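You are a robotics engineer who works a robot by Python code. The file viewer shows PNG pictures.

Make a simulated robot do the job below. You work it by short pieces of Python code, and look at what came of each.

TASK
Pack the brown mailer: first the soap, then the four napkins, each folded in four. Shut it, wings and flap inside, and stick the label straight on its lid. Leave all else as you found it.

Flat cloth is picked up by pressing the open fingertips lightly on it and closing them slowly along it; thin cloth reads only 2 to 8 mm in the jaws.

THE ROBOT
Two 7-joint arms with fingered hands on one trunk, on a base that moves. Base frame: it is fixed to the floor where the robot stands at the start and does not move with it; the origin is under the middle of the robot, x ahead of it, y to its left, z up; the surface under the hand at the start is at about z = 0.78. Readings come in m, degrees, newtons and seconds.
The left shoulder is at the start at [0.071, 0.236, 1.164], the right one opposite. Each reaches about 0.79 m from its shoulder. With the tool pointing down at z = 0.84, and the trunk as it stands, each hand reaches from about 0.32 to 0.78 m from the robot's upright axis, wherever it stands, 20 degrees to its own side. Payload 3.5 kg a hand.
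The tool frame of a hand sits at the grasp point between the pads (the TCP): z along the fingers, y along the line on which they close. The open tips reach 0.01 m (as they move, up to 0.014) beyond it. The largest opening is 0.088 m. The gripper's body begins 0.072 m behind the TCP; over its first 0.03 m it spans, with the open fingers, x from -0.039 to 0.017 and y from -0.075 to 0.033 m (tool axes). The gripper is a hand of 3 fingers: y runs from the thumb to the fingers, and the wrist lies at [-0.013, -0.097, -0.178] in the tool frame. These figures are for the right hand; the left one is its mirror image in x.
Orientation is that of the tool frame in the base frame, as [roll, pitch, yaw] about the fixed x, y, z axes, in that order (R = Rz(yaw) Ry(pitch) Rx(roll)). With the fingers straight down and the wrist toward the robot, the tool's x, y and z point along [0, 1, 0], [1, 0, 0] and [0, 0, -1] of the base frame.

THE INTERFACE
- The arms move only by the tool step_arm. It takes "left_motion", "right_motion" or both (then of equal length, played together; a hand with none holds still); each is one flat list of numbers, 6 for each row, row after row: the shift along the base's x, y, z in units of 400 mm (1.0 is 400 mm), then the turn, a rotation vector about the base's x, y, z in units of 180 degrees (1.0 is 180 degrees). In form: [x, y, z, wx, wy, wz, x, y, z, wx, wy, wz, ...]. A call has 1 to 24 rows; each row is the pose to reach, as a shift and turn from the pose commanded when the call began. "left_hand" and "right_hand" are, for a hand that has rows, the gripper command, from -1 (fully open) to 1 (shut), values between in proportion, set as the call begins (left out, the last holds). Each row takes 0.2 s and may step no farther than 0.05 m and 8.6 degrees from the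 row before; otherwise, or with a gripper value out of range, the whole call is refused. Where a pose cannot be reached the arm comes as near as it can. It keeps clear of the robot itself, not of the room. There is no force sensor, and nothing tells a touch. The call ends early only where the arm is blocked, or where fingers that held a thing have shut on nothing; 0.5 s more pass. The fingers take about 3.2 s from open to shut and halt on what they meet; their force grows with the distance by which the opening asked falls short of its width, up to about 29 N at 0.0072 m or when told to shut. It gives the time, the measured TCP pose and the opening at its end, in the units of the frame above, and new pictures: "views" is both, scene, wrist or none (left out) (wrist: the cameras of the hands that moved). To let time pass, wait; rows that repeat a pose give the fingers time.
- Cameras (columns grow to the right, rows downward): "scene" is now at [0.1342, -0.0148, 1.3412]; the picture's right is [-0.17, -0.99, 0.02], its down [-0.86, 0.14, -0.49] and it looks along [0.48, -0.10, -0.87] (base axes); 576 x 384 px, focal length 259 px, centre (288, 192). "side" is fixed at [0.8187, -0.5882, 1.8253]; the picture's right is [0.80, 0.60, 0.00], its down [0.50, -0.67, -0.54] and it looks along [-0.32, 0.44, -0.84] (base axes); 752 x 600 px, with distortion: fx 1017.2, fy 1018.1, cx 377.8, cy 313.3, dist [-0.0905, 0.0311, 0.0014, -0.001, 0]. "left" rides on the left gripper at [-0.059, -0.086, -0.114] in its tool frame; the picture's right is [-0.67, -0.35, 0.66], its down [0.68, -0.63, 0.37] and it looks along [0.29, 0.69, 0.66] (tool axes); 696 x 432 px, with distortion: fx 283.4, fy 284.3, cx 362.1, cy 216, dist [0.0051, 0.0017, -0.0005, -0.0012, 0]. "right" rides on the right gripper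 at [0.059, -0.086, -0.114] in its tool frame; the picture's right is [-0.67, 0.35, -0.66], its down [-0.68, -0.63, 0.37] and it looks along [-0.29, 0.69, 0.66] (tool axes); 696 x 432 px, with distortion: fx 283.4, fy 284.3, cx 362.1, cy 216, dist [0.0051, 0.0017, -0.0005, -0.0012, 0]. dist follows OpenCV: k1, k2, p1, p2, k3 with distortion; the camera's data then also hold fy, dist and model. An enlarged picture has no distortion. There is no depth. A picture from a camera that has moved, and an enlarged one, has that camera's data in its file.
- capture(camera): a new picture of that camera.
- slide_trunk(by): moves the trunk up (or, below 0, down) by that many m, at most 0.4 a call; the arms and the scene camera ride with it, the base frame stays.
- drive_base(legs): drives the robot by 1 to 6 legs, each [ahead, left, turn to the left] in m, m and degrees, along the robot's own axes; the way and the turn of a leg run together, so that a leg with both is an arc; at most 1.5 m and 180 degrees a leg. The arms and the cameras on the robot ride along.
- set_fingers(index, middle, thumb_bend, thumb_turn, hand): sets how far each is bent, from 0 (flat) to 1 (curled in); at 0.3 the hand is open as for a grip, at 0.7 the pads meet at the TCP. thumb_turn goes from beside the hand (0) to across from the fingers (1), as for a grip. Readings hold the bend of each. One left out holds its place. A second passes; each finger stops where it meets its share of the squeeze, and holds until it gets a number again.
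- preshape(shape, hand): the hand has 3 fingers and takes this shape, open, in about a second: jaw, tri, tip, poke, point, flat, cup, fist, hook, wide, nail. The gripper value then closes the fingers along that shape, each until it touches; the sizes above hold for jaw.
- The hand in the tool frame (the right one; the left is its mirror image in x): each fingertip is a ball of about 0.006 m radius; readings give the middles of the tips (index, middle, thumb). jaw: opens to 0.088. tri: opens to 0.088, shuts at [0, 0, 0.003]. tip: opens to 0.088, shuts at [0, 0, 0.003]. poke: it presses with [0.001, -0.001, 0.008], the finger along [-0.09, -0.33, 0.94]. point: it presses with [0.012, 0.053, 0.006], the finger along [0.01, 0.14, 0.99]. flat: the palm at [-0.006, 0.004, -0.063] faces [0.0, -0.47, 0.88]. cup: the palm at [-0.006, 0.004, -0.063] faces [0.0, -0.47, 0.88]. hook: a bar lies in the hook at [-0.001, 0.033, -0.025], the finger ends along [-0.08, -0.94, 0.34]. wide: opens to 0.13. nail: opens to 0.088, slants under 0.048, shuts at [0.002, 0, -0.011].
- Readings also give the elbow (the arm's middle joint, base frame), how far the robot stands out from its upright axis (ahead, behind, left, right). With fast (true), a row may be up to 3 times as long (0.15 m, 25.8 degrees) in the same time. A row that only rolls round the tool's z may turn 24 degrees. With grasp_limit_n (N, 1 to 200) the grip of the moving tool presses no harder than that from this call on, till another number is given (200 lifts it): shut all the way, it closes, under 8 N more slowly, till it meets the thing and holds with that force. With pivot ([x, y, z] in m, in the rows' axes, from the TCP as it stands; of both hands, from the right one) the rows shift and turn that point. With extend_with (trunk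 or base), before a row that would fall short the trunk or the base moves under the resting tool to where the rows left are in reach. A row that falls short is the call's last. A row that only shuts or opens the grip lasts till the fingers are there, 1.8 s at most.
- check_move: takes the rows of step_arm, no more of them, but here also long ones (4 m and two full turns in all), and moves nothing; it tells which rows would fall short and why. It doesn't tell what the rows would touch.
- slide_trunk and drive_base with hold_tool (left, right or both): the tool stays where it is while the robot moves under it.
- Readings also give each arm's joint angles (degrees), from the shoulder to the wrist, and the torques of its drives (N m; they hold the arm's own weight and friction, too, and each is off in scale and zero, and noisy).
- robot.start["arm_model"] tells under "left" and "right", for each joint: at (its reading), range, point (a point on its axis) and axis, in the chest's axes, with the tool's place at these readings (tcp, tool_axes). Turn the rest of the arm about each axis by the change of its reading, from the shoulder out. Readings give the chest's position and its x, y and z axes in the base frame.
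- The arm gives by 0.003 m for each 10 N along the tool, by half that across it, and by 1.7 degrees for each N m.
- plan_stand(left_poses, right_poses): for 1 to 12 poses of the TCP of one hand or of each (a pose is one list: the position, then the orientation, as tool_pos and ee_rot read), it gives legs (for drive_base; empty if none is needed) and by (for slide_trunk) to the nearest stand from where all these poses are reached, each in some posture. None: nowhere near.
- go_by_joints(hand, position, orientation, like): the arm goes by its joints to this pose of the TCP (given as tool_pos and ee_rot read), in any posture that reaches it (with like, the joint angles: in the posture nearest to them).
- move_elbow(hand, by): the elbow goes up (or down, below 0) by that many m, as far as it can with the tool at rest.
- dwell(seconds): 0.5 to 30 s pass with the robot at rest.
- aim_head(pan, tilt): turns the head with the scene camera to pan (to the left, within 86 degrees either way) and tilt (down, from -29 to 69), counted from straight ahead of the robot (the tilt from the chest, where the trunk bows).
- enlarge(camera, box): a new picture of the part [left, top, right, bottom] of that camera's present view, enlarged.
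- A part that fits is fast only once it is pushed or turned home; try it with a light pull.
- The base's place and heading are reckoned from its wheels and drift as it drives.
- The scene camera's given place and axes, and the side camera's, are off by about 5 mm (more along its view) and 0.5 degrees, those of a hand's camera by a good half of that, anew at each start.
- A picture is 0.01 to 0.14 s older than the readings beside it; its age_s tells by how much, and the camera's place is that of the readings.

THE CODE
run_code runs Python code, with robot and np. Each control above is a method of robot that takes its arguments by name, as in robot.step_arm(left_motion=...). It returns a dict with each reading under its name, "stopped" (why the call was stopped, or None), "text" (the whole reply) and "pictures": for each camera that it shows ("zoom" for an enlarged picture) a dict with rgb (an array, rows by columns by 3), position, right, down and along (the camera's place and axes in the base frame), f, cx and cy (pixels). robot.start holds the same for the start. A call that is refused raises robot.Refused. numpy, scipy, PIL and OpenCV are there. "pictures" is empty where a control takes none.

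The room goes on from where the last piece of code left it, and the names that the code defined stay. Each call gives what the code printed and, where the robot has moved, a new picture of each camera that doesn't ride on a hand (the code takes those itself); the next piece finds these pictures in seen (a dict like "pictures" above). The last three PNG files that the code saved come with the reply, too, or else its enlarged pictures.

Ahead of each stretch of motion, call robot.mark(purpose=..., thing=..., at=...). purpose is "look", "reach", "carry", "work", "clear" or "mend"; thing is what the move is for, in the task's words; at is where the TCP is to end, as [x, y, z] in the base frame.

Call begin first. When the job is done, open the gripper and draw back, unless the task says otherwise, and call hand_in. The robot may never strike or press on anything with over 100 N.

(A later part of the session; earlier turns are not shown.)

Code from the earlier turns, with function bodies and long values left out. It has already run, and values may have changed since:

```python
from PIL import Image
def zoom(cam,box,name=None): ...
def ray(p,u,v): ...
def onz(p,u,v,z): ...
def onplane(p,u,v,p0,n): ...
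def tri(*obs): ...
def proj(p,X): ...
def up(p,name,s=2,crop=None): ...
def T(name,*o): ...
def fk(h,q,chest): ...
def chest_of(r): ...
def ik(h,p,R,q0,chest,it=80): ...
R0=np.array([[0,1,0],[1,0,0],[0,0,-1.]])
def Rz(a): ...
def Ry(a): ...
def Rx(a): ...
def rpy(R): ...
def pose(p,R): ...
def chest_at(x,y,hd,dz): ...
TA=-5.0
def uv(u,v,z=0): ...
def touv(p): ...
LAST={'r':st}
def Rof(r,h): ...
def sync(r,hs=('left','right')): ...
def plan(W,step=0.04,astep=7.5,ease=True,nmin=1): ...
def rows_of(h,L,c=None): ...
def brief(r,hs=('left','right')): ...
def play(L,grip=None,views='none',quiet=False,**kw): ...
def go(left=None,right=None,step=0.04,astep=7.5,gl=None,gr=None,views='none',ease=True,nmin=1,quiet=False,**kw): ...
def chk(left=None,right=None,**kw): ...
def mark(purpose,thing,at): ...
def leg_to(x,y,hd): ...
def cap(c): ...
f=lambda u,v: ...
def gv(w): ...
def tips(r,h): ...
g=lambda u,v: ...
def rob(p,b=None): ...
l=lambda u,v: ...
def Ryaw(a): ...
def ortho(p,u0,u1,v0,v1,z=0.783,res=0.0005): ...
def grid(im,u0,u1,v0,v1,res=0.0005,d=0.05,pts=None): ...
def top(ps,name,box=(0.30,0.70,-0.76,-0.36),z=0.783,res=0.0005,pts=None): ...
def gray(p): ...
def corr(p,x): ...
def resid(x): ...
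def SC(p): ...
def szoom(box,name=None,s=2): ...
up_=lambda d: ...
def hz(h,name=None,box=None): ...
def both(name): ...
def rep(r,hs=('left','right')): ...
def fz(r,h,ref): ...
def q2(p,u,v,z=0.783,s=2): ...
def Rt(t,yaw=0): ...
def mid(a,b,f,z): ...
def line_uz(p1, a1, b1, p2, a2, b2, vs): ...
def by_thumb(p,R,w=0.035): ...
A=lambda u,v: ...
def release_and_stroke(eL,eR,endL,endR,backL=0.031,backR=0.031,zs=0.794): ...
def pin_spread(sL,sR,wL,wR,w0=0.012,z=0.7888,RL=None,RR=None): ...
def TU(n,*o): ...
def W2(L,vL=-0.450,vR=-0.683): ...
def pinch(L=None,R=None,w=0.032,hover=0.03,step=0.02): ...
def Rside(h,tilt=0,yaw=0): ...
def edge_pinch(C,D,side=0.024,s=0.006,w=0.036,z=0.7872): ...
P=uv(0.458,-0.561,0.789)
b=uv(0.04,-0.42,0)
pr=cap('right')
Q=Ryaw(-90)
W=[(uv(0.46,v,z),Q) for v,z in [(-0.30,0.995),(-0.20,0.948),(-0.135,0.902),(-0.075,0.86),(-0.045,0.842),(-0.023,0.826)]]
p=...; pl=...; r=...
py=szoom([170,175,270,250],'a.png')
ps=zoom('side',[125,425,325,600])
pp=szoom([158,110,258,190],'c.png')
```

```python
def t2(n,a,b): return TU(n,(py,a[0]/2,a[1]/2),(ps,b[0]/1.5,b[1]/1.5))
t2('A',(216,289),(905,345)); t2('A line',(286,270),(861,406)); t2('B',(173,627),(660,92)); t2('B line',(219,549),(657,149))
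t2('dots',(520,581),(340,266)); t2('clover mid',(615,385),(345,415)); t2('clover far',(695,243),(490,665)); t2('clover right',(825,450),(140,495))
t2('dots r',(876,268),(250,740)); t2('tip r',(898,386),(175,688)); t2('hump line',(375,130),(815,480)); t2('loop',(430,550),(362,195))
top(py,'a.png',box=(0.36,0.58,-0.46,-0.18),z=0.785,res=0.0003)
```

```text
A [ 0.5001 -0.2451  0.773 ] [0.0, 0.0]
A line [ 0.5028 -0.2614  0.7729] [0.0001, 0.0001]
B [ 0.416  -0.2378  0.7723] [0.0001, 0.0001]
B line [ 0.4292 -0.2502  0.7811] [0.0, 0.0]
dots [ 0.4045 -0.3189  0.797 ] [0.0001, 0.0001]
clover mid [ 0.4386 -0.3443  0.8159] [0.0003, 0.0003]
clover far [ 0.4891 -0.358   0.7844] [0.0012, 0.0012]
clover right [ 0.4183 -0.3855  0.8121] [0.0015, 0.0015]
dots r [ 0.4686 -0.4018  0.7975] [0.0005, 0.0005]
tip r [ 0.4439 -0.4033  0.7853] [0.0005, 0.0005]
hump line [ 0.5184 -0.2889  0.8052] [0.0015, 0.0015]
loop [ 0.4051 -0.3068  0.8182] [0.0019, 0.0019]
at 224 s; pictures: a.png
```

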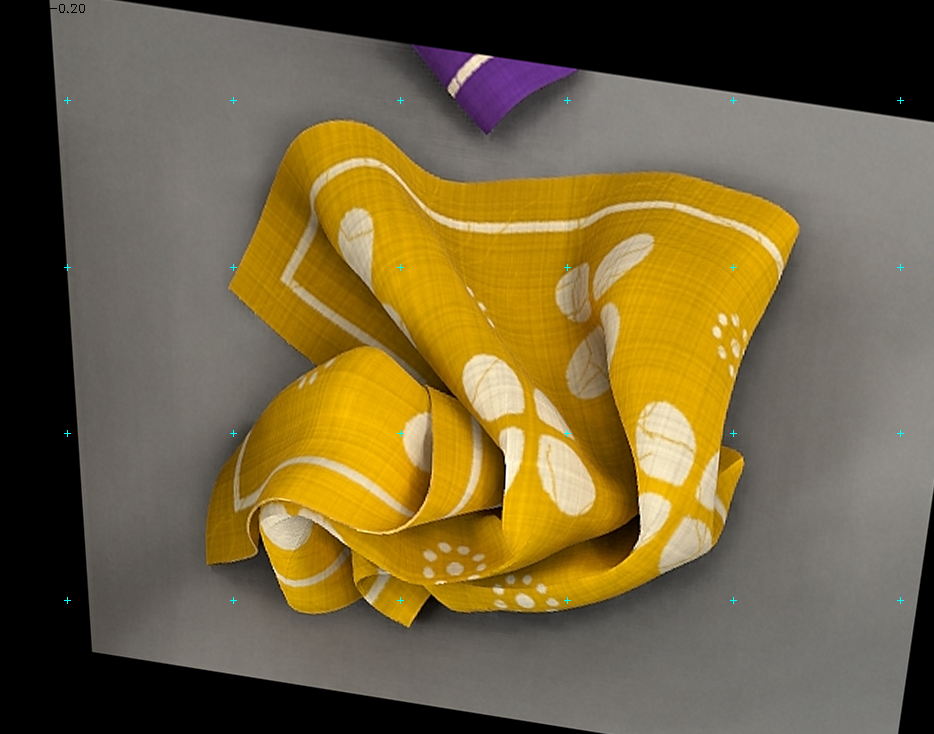

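```python
def Rs(h,roll,yaw=0,tilt=0): return Rz(TA+yaw)@Rx(-roll if h=='left' else roll)@Ry(tilt)@R0
for j in robot.start['arm_model']['left']['joints'] if 'joints' in robot.start['arm_model']['left'] else [robot.start['arm_model']['left']]: print(j)
H=uv(0.510,-0.290,0.802)
r=chk(left=[(uv(0.46,-0.04,0.93),Ryaw(-90)),(uv(0.47,-0.25,0.93),Ryaw(-70)),(H,Ryaw(-60)),(uv(0.46,-0.35,1.0),Rt(-15,-60)),(uv(0.46,-0.42,1.17),Rt(-40,-60))])
r=chk(right=[(uv(0.46,-0.52,0.93),Rs('right',80))])
print(r['text'])
```

```text
{'at': [77.89, 22.21, -30.42, 94.1, 90.14, -144.51, 109.58], 'range': [[-66.0, 170.0], [-23.0, 147.0], [-147.0, 147.0], [2.0, 144.0], [-164.0, 164.0], [-164.0, 164.0], [-172.0, 172.0]], 'point': [[0.0366, 0.1745, 0.0007], [0.0561, 0.2372, 0.0157], [0.1441, 0.2503, 0.0002], [0.3559, 0.2599, -0.0172], [0.3984, 0.1952, 0.0396], [0.4279, 0.0521, 0.1678], [0.4667, 0.0521, 0.1288]], 'axis': [[0.0007, -0.9557, -0.2943], [0.2071, -0.2878, 0.935], [-0.9745, -0.145, 0.1712], [-0.0305, -0.6706, -0.7412], [-0.152, 0.736, -0.6597], [-0.9314, 0.2894, -0.2207], [-0.7049, 0.0006, 0.7093]], 'slides': [False, False, False, False, False, False, False], 'tcp': [0.5481, 0.0393, 0.0049], 'tool_axes': [[-0.0006, 1.0, -0.0014], [0.9907, 0.0007, 0.136], [0.136, -0.0013, -0.9907]]}
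26 rows; every row is in reach
12 rows; every row is in reach
every row is in reach
right fingertips at the last pose, as now bent (base frame): [[0.435, -0.558, 0.935], [0.435, -0.561, 0.921], [0.387, -0.556, 0.93]]
at 224 s; pictures: scene, side
```

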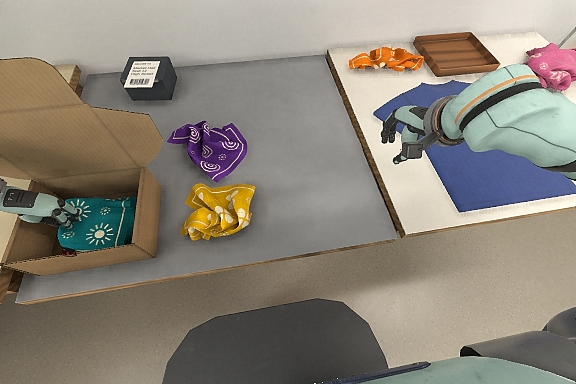

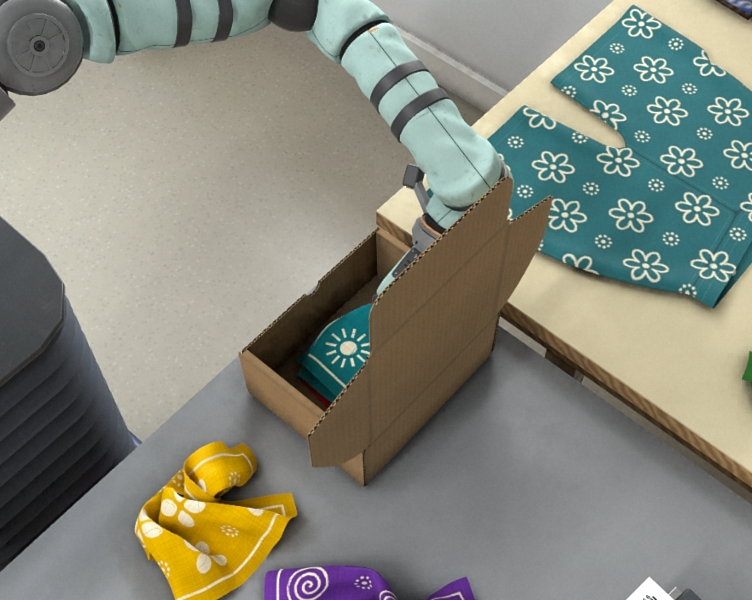

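```python
Q=Ryaw(-90)
mark('clear','teal napkin',uv(0.46,-0.04,0.92))
r=go(left=[(uv(0.46,-0.022,0.823),Q)],gl=gv(0.02),nmin=4,quiet=True)
r=go(left=[(uv(0.46,-0.024,0.85),Q),(uv(0.46,-0.05,0.90),Q)],step=[0.015,0.03],quiet=True)
pl=cap('left'); up(pl,'b.png',1.5)
mark('reach','yellow napkin',H)
r=go(left=[(uv(0.462,-0.14,0.925),Ryaw(-85)),(uv(0.485,-0.25,0.90),Ryaw(-68)),(H+up_(0.05),Ryaw(-60))],gl=gv(0.04),quiet=True); rep(r,['left'])
p=szoom([20,150,170,280],'a.png')
hl=hz('left','c.png')
```

```text
left uv [ 0.5087 -0.2916  0.8522] w 0.0403 tips [[0.5183, -0.3171, 0.8487], [0.5295, -0.309, 0.8485], [0.4953, -0.2682, 0.8501]] tq [10.32, 5.16, 6.36, 2.04, 0.14, 0.4, -0.03]
at 230 s; pictures: scene, side, b.png, a.png, c.png
```

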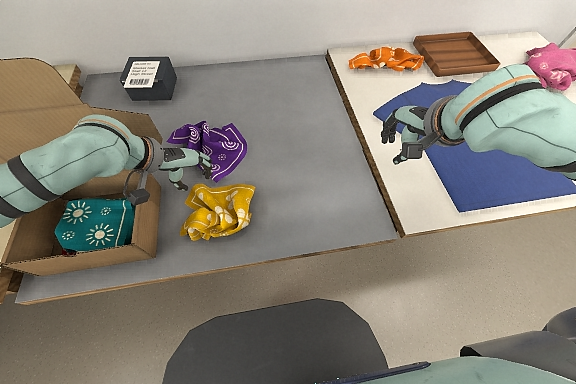

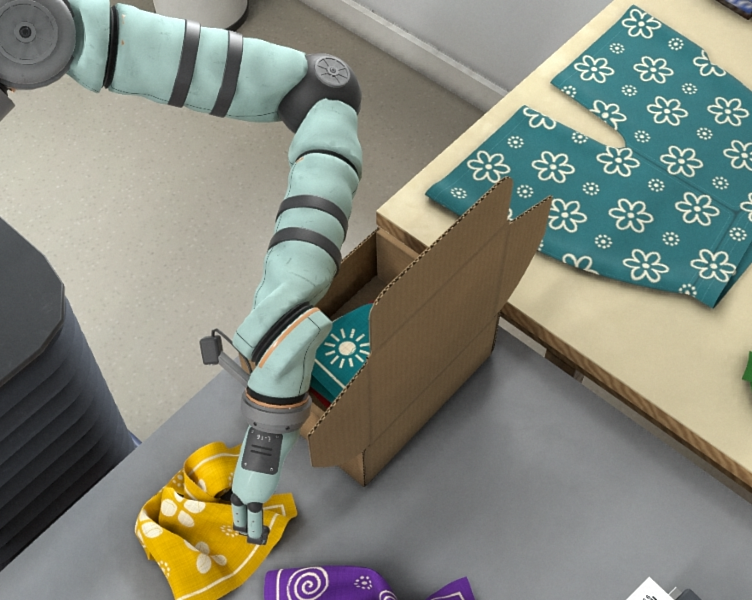

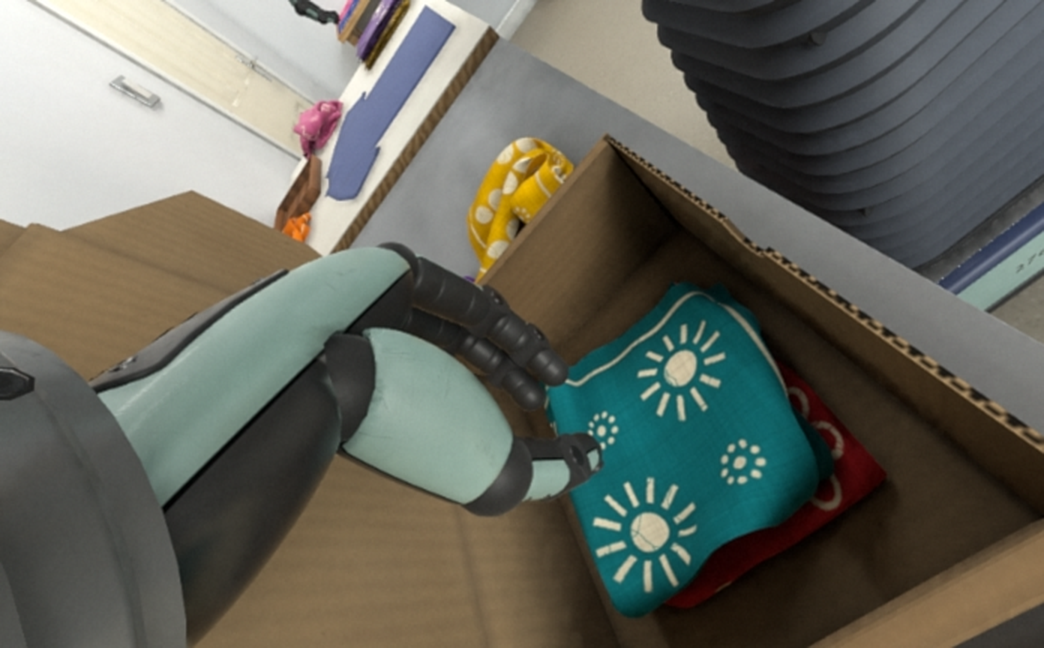

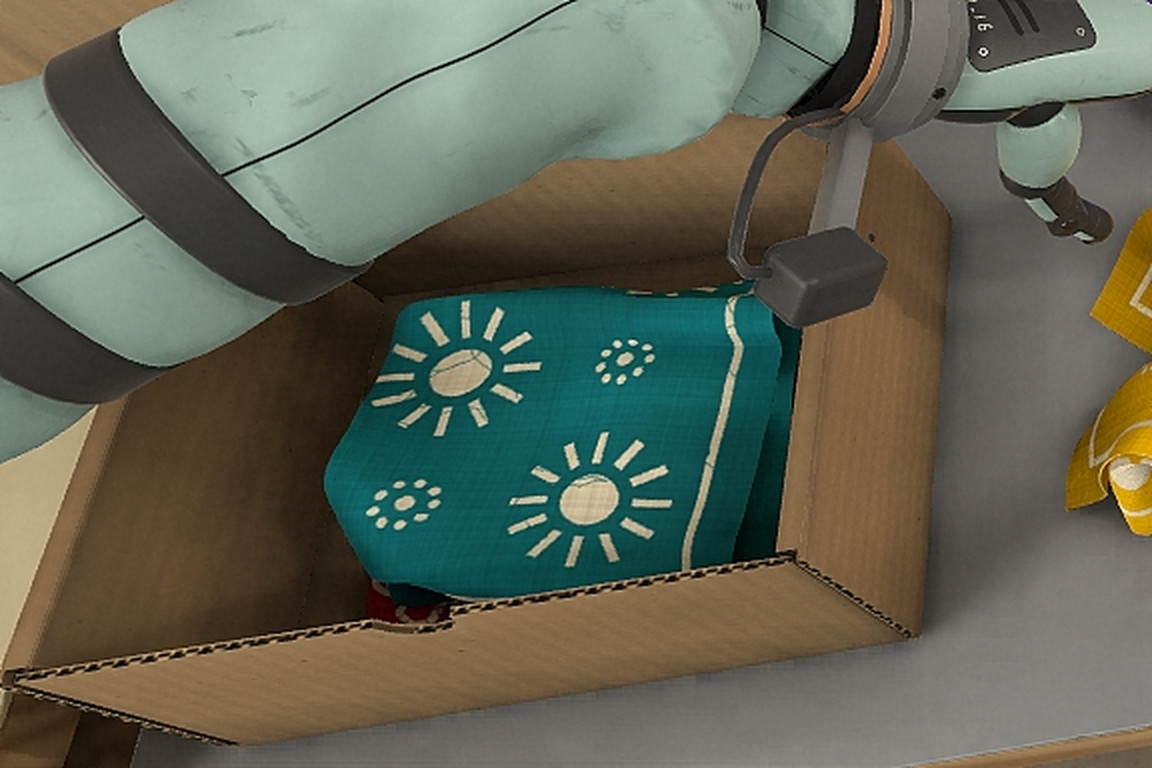

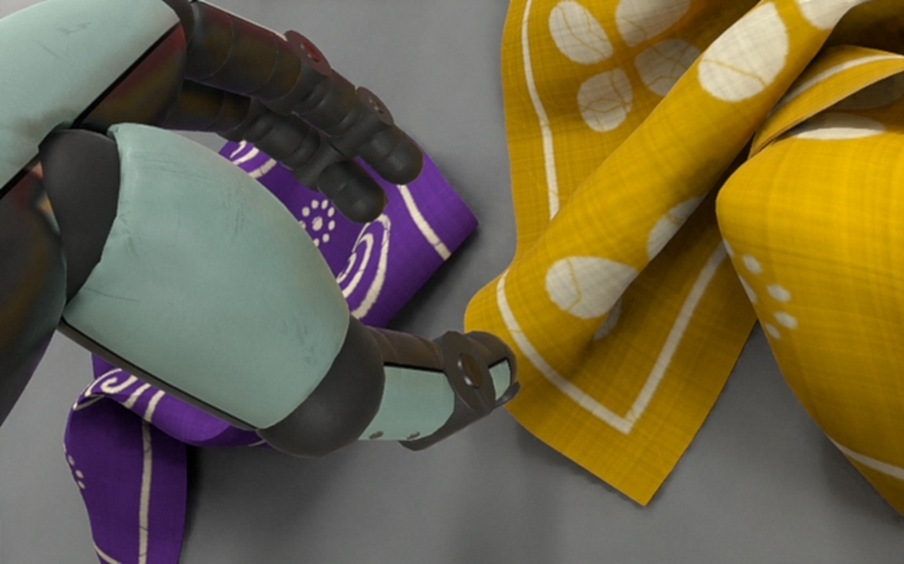

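```python
def t3(n,a,b): return TU(n,(py,a[0]/2,a[1]/2),(hl,b[0]/1.3,b[1]/1.3))
t3('A',(216,289),(644,504)); t3('A line',(286,270),(628,433)); t3('petal end',(385,178),(548,275)); t3('hump line',(392,128),(500,293)); t3('edge top',(375,88),(467,308)); t3('big petal',(565,355),(742,58)); t3('clover far',(695,243),(620,50)); t3('line valley',(500,178),(553,215))
print([touv(onz(hl,a/1.3,b/1.3,0.782)) for a,b in [(644,504),(753,322),(520,425),(720,250)]])
```

```text
A [ 0.5061 -0.2418  0.7626] [0.0, 0.0]
A line [ 0.5073 -0.259   0.7651] [0.0, 0.0]
petal end [ 0.5038 -0.2934  0.8082] [0.0006, 0.0006]
hump line [ 0.523  -0.2929  0.8002] [0.0013, 0.0013]
edge top [ 0.5329 -0.2896  0.8026] [0.0011, 0.0011]
big petal [ 0.4474 -0.3334  0.8155] [0.0003, 0.0003]
clover far [ 0.4833 -0.3603  0.7942] [0.0, 0.0]
line valley [ 0.5105 -0.3157  0.7909] [0.0007, 0.0007]
[array([ 0.4975, -0.2424,  0.782 ]), array([ 0.4649, -0.282 ,  0.782 ]), array([ 0.5315, -0.2603,  0.782 ]), array([ 0.4693, -0.3004,  0.782 ])]
at 230 s; pictures: none, as the robot has not moved
```

```python
H=uv(0.507,-0.288,0.798); Q=Ryaw(-60)
mark('reach','yellow napkin',H)
r=go(left=[(H+up_(0.015),Q),(H,Q)],step=[0.02,0.01],quiet=True)
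for _ in range(2):
    r=go(left=[(H,Q)],gl=1,quiet=True,grasp_limit_n=10)
    if r['left_width']<0.006: break
rep(r,['left'])
mark('work','yellow napkin',uv(0.47,-0.42,1.17))
r=go(left=[(H+up_(0.03),Q),(uv(0.495,-0.32,0.92),Rt(-5,-60)),(uv(0.47,-0.38,1.05),Rt(-22,-60)),(uv(0.47,-0.42,1.17),Rt(-40,-60))],step=[0.012,0.03,0.035,0.035],gl=1,grasp_limit_n=20,quiet=True); rep(r,['left'])
p=szoom([120,0,420,280],'a.png')
pl=cap('left');pr=cap('right')
Image.fromarray(np.hstack([pl['rgb'],pr['rgb']])).save('c.png')
```

```text
left uv [ 0.5057 -0.2891  0.7981] w 0.0 tips [[0.5011, -0.2974, 0.794], [0.5129, -0.288, 0.793], [0.501, -0.2855, 0.794]] tq [10.22, 4.48, 6.09, 2.74, 0.13, 0.35, -0.01]
left uv [ 0.4689 -0.4213  1.1702] w 0.0 tips [[0.4688, -0.4303, 1.1694], [0.4788, -0.4216, 1.1684], [0.4679, -0.421, 1.1646]] tq [10.86, 3.02, 5.7, 0.08, -0.2, 0.44, 0.05]
at 239 s; pictures: scene, side, a.png, c.png
```

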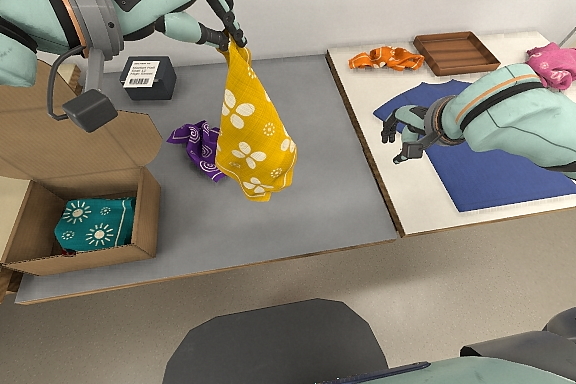

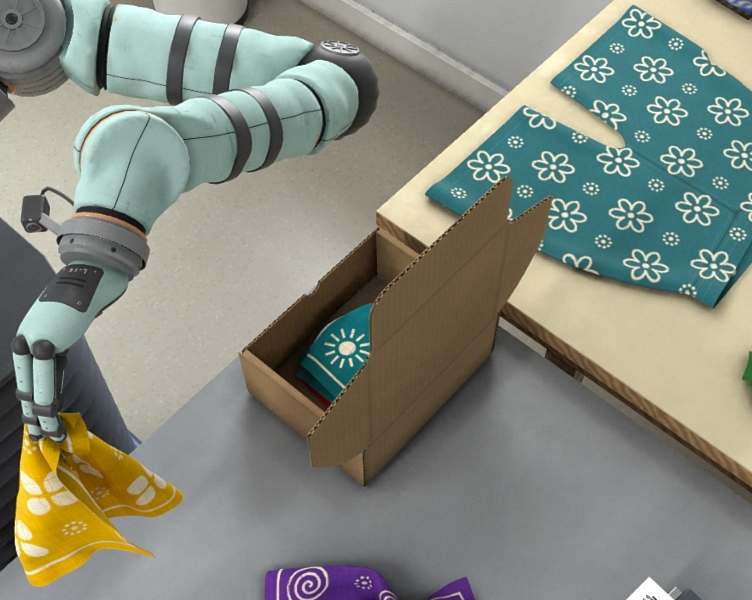

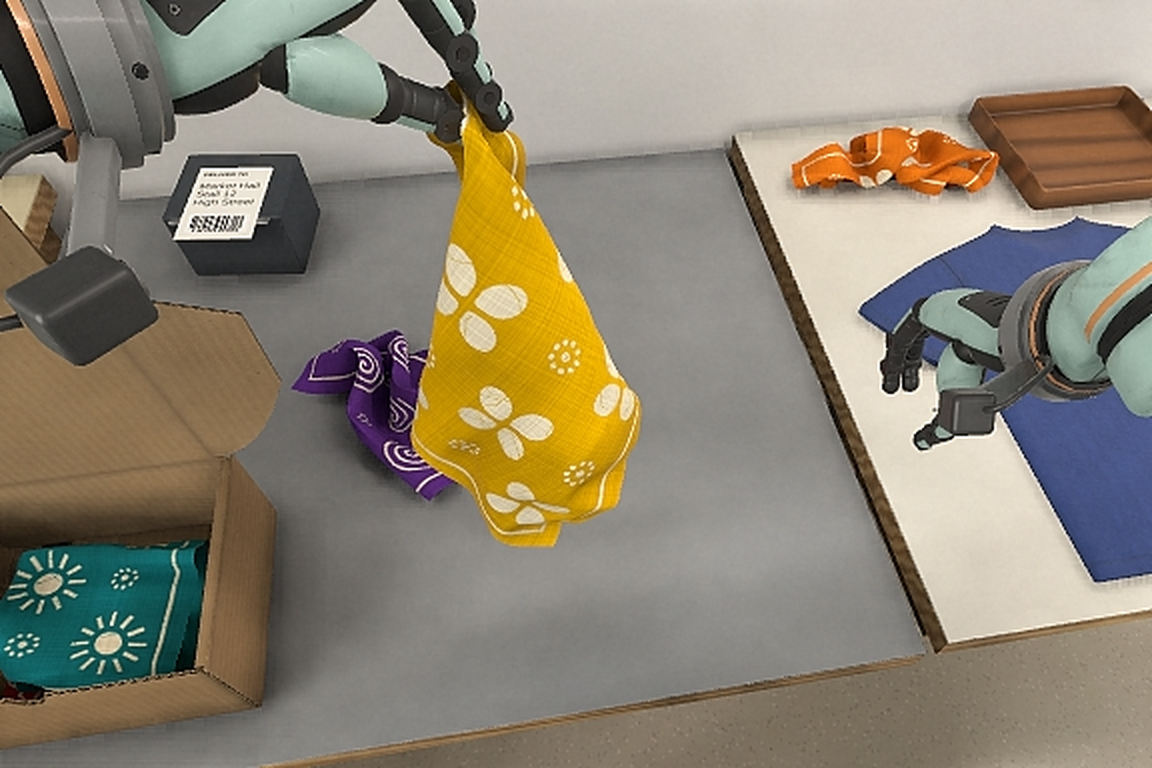

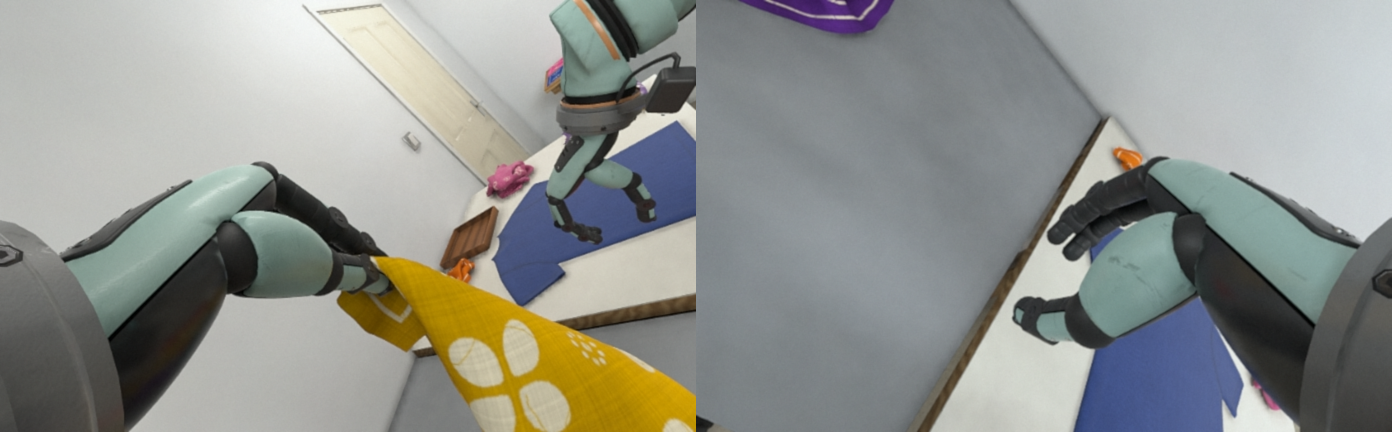

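```python
ps=zoom('side',[0,390,240,600]); up(ps,'b.png',1.5)
py=szoom([190,90,330,210],'a.png')
print(ps['rgb'].shape,py['rgb'].shape)
```

```text
(599, 752, 3) (384, 576, 3)
at 240 s; pictures: b.png, a.png
```

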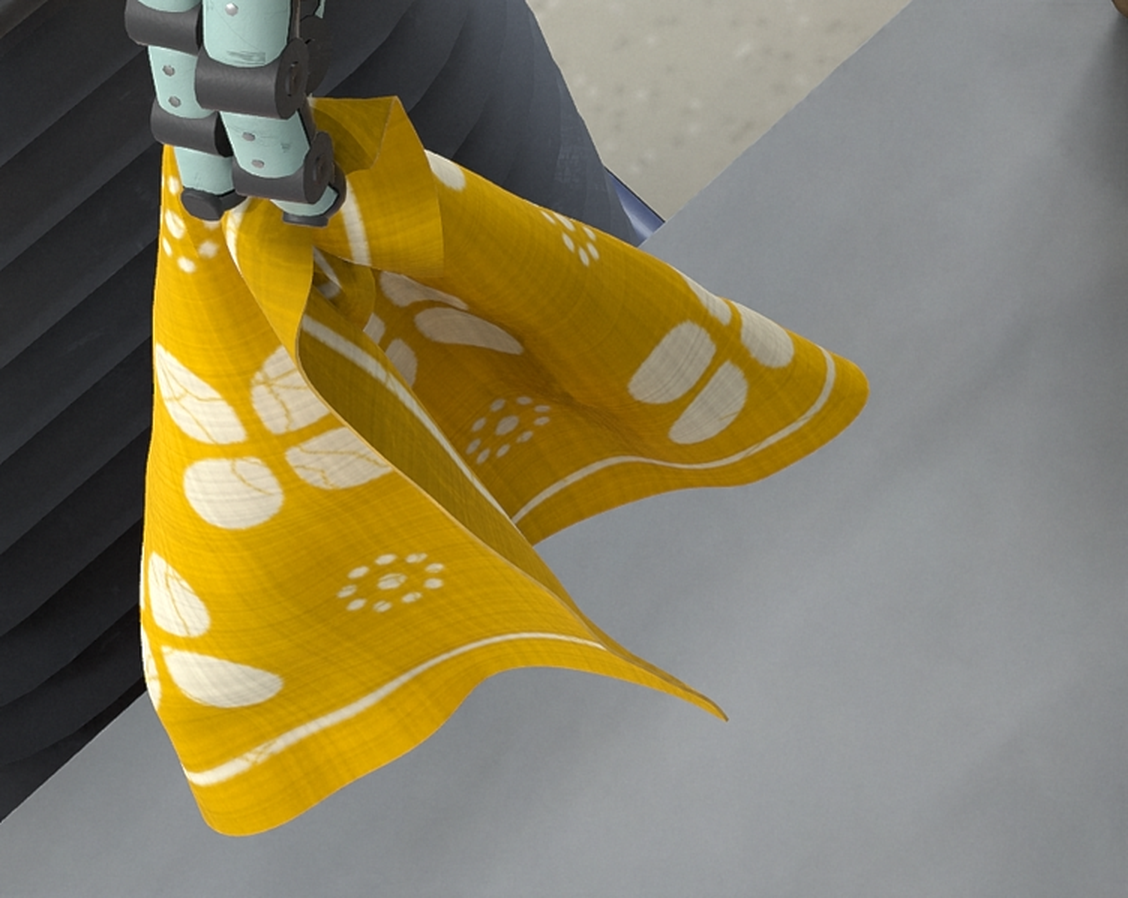

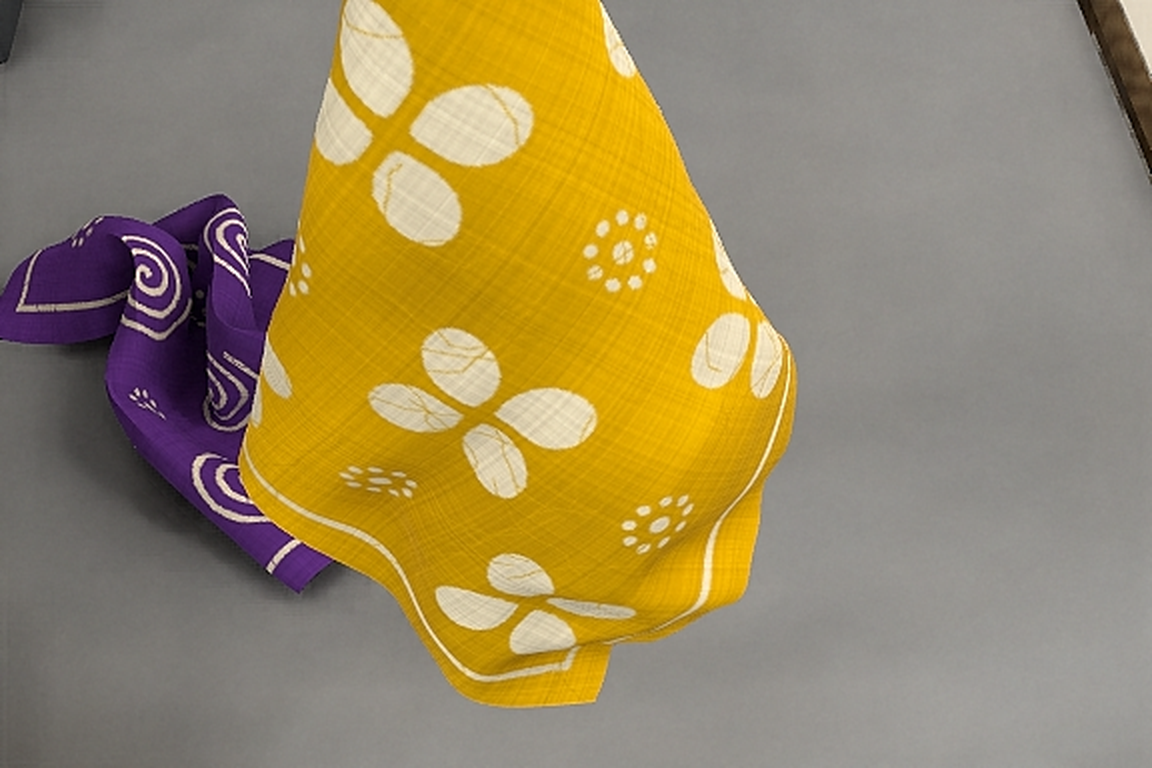

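```python
PL=np.array(LAST['r']['left_tool_pos'])
print('pinch px side',proj(ps,PL)*1.5)
for z in (0.92,0.94,0.96,0.98,1.0):
    X=onz(ps,727/1.5,718/1.5,z); print(z,touv(X),np.linalg.norm(X-PL).round(3), touv(onz(ps,610/1.5,650/1.5,z)))
for yaw in (-105,-120,-135,-150):
    print(yaw,end=' '); chk(left=[(uv(0.45,-0.42,1.17),Rt(-35,yaw))])
for roll,yaw in ((60,45),(60,30),(45,45),(75,30),(45,60)):
    print(roll,yaw,end=' '); chk(right=[(uv(0.50,-0.47,0.97),Rs('right',roll,yaw))])
```

```text
pinch px side [[281.8539 123.5556]]
0.92 [ 0.505  -0.4129  0.92  ] 0.253 [ 0.4741 -0.4196  0.92  ]
0.94 [ 0.513  -0.4151  0.94  ] 0.234 [ 0.4828 -0.4217  0.94  ]
0.96 [ 0.521  -0.4174  0.96  ] 0.217 [ 0.4915 -0.4238  0.96  ]
0.98 [ 0.529  -0.4196  0.98  ] 0.199 [ 0.5001 -0.4259  0.98  ]
1.0 [ 0.537  -0.4219  1.    ] 0.183 [ 0.5088 -0.428   1.    ]
-105 8 rows; every row is in reach
-120 10 rows; every row is in reach
-135 12 rows; every row is in reach
-150 14 rows; every row is in reach
60 45 12 rows; every row is in reach
60 30 11 rows; every row is in reach
45 45 10 rows; every row is in reach
75 30 12 rows; every row is in reach
45 60 11 rows; every row is in reach
at 240 s; pictures: scene, side
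```

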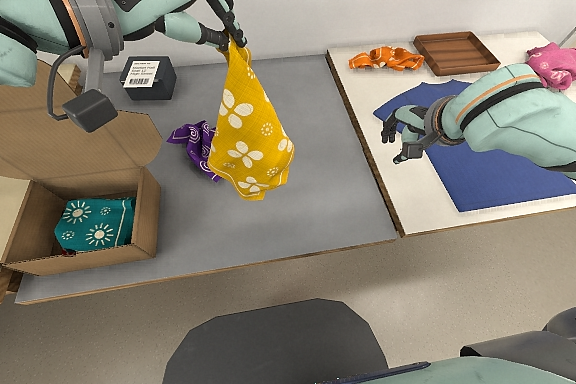

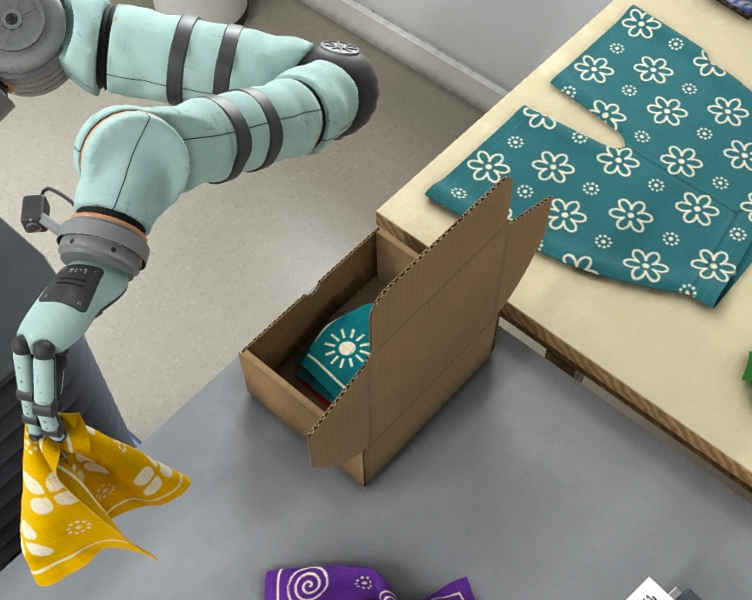

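```python
RR=Rs('right',60,40); C=uv(0.458,-0.457,0.965); pre=C-RR[:,2]*0.085
WL=[(uv(0.425,-0.42,1.17),Rt(-35,-115))]; WR=[(pre,RR)]
r=chk(left=WL,right=WR)
mark('reach','yellow napkin',C)
r=go(left=WL,right=WR,gr=gv(0.055),astep=6,quiet=True); rep(r); print(r['left_elbow'],r['right_elbow'])
r=robot.dwell(seconds=1.0); LAST['r']=r
ps=zoom('side',[0,390,240,600]); up(ps,'b.png',1.2)
py=szoom([200,60,410,230],'a.png')
pr=cap('right'); up(pr,'c.png',1.6)
```

```text
11 rows; ['every row is in reach']
left uv [ 0.4238 -0.4212  1.1702] w 0.0 tips [[0.4165, -0.4261, 1.1688], [0.4293, -0.4292, 1.168], [0.4238, -0.4197, 1.1647]] tq [13.08, 3.79, 5.63, 1.32, 0.39, 0.62, 0.05]
right uv [ 0.5033 -0.5147  1.008 ] w 0.0528 tips [[0.525, -0.4897, 1.0108], [0.529, -0.4954, 0.9992], [0.4756, -0.5355, 1.0073]] tq [11.3, 5.66, 4.75, 3.58, 0.39, 0.55, 0.06]
[0.372, -0.092, 1.104] [0.217, -0.845, 0.986]
at 244 s; pictures: scene, side, b.png, a.png, c.png
```

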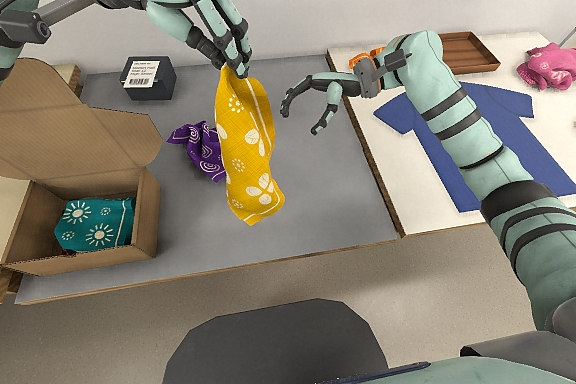

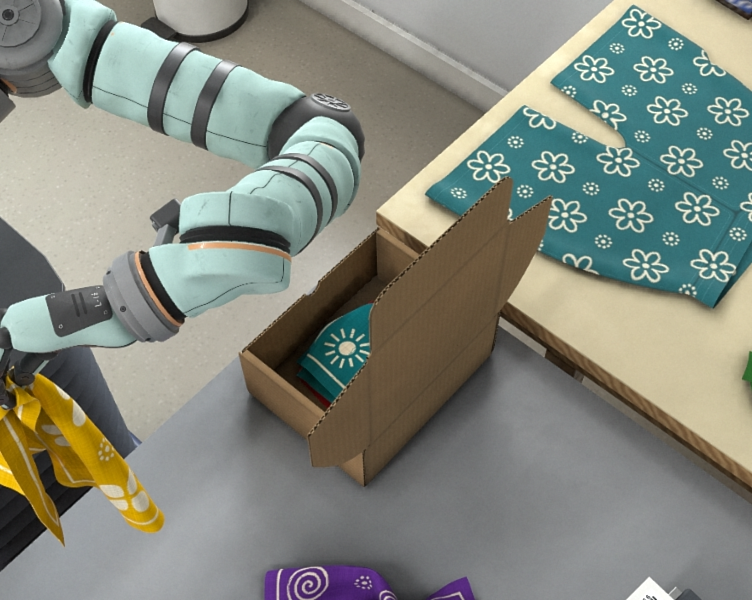

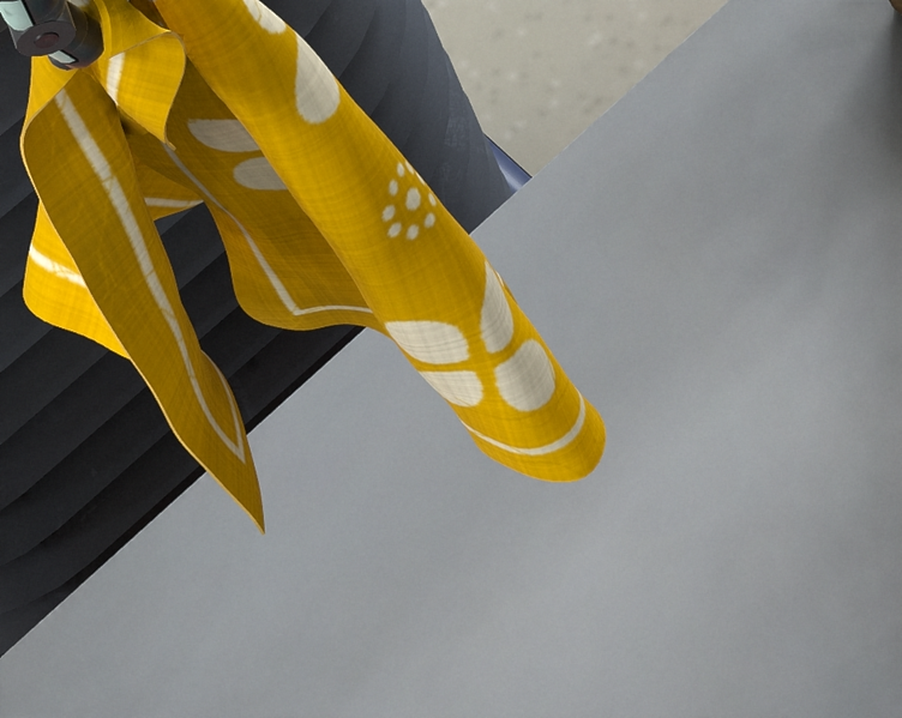

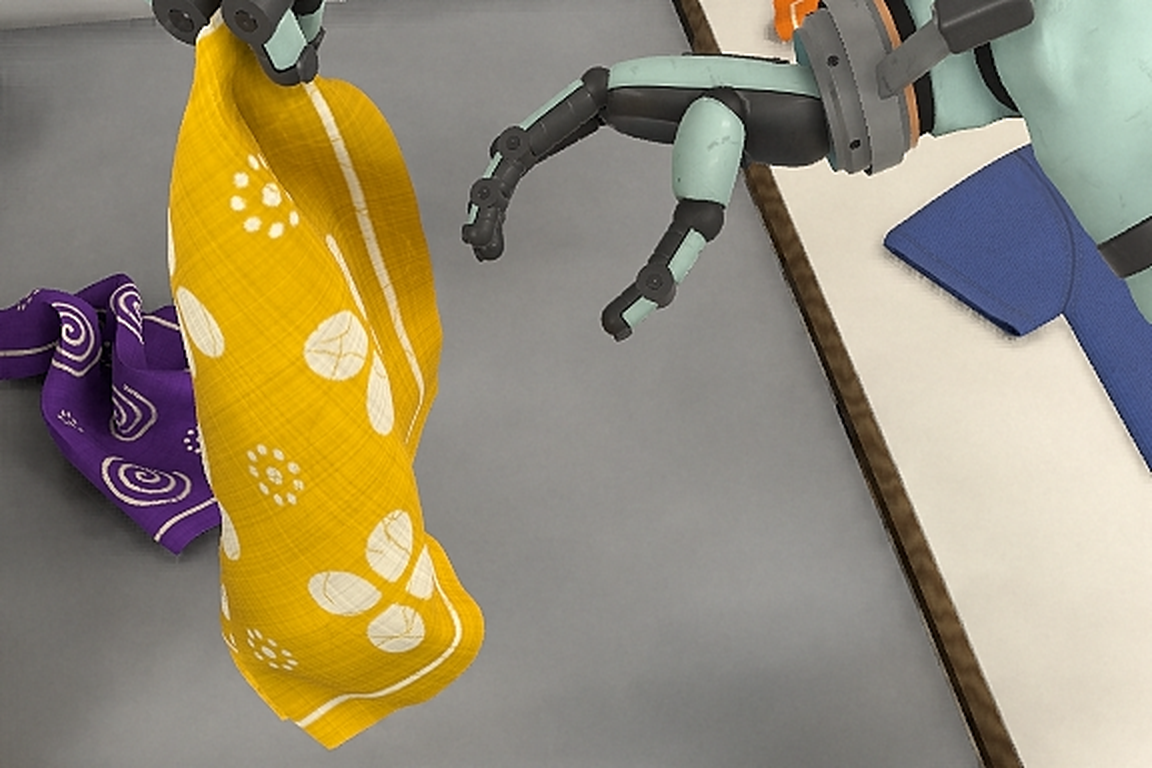

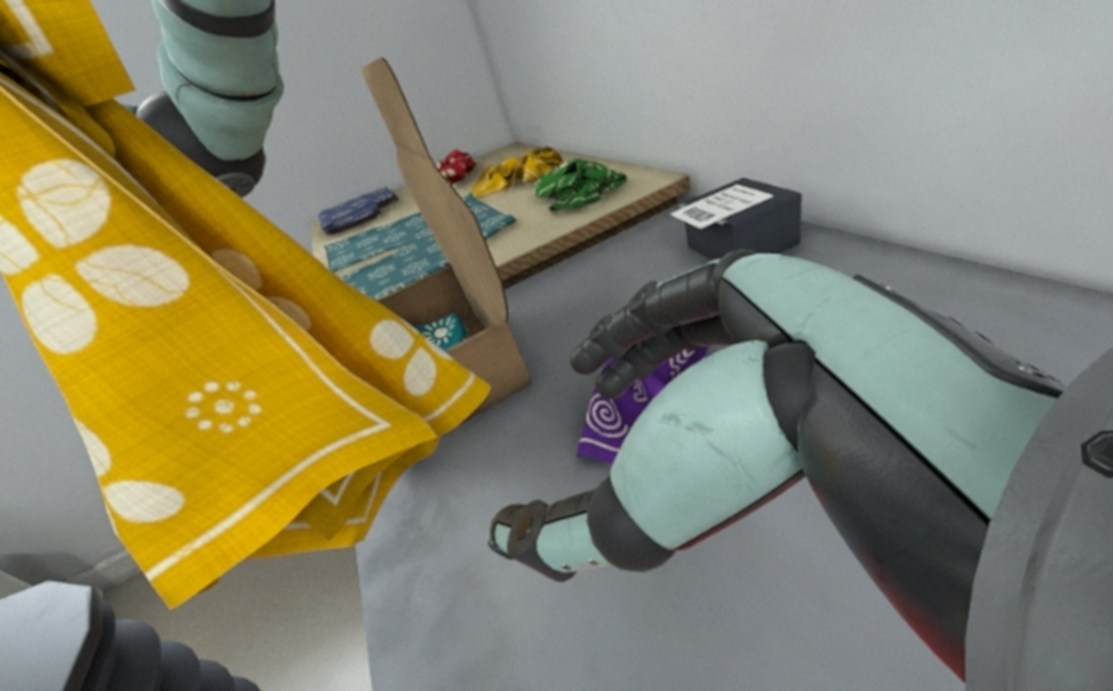

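```python
def t4(n,a,b): return TU(n,(pr,a[0]/1.6,a[1]/1.6),(ps,b[0]/1.2,b[1]/1.2))
t4('C',(438,437),(265,533)); t4('C line',(389,427),(243,463))
TU('dots',(pr,223/1.6,407/1.6),(py,0,0)) if False else None
TU('clover',(pr,40/1.6,255/1.6),(py,362/2,345/2))
TU('petal',(pr,60/1.6,315/1.6),(py,378/2,395/2))
TU('low petal',(pr,143/1.6,500/1.6),(py,422/2,570/2))
print(LAST['r']['time_s'])
pr2=zoom('right',[80,150,330,400]); up(pr2,'a.png',1.3)
ps2=zoom('side',[0,390,240,600]); up(ps2,'b.png',1.2)
```

```text
C [ 0.4648 -0.4666  0.9931] [0.0013, 0.0013]
C line [ 0.4508 -0.4593  1.0039] [0.0017, 0.0017]
clover [ 0.3953 -0.435   1.0983] [0.0012, 0.0012]
petal [ 0.3893 -0.4381  1.0828] [0.0003, 0.0003]
low petal [ 0.3679 -0.4466  1.0192] [0.0009, 0.0009]
244.3
at 244 s; pictures: a.png, b.png
```

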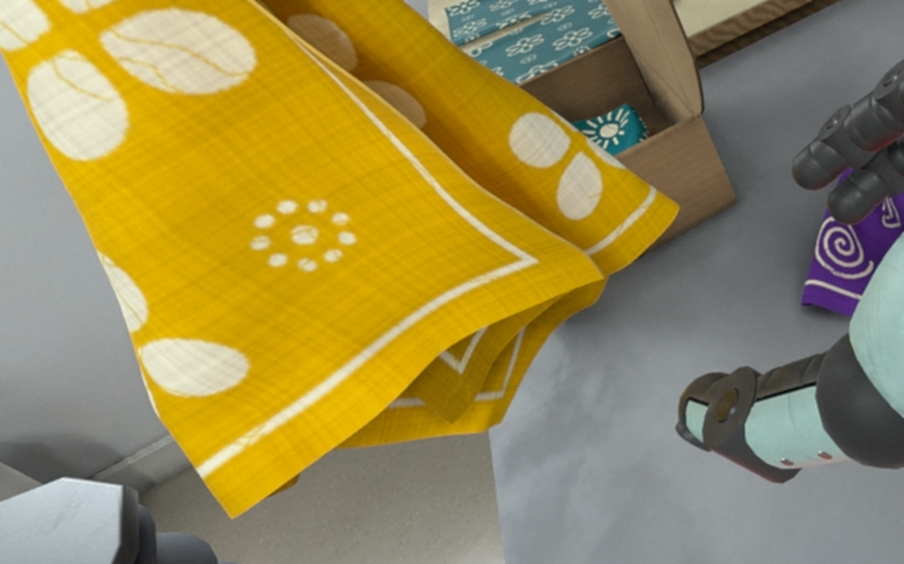

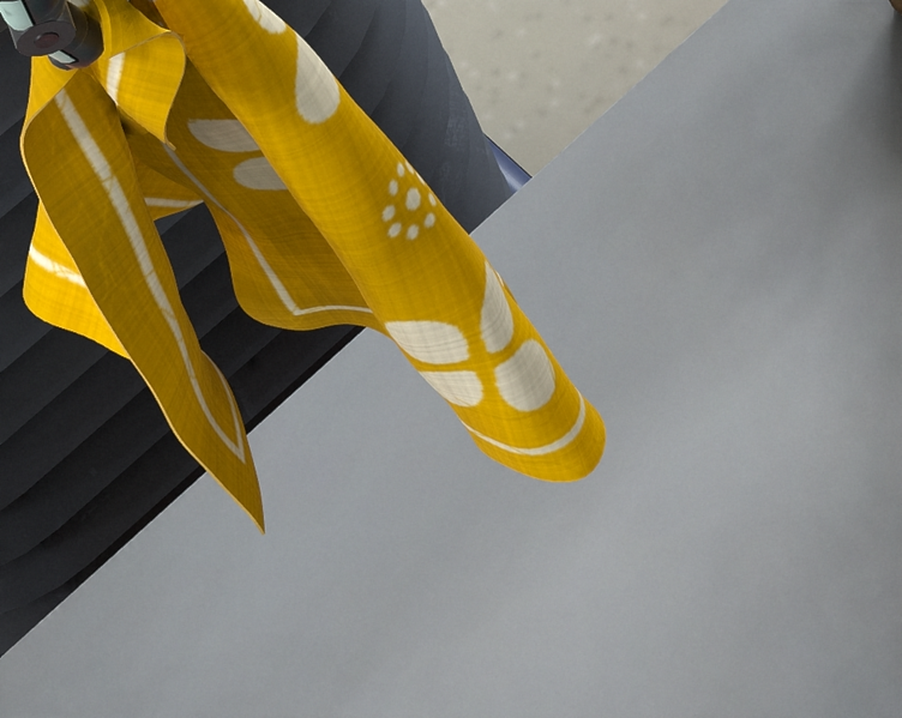

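```python
RR=Rs('right',65,50); G=uv(0.449,-0.459,1.007)
W=[(uv(0.478,-0.482,1.008),Rs('right',64,47)),(G,RR)]
r=chk(right=W)
mark('reach','yellow napkin',G)
r=go(right=W,step=0.018,gr=gv(0.045),quiet=True); rep(r,['right'])
a=hz('right','a.png')
py=szoom([220,70,340,170],'b.png')
```

```text
4 rows; every row is in reach
right uv [ 0.4471 -0.46    1.0077] w 0.0444 tips [[0.4616, -0.4358, 1.0109], [0.4662, -0.4396, 0.9989], [0.4266, -0.4807, 1.0071]] tq [11.25, 3.46, 4.3, 3.22, 0.55, 0.46, -0.01]
at 246 s; pictures: scene, side, a.png, b.png
```

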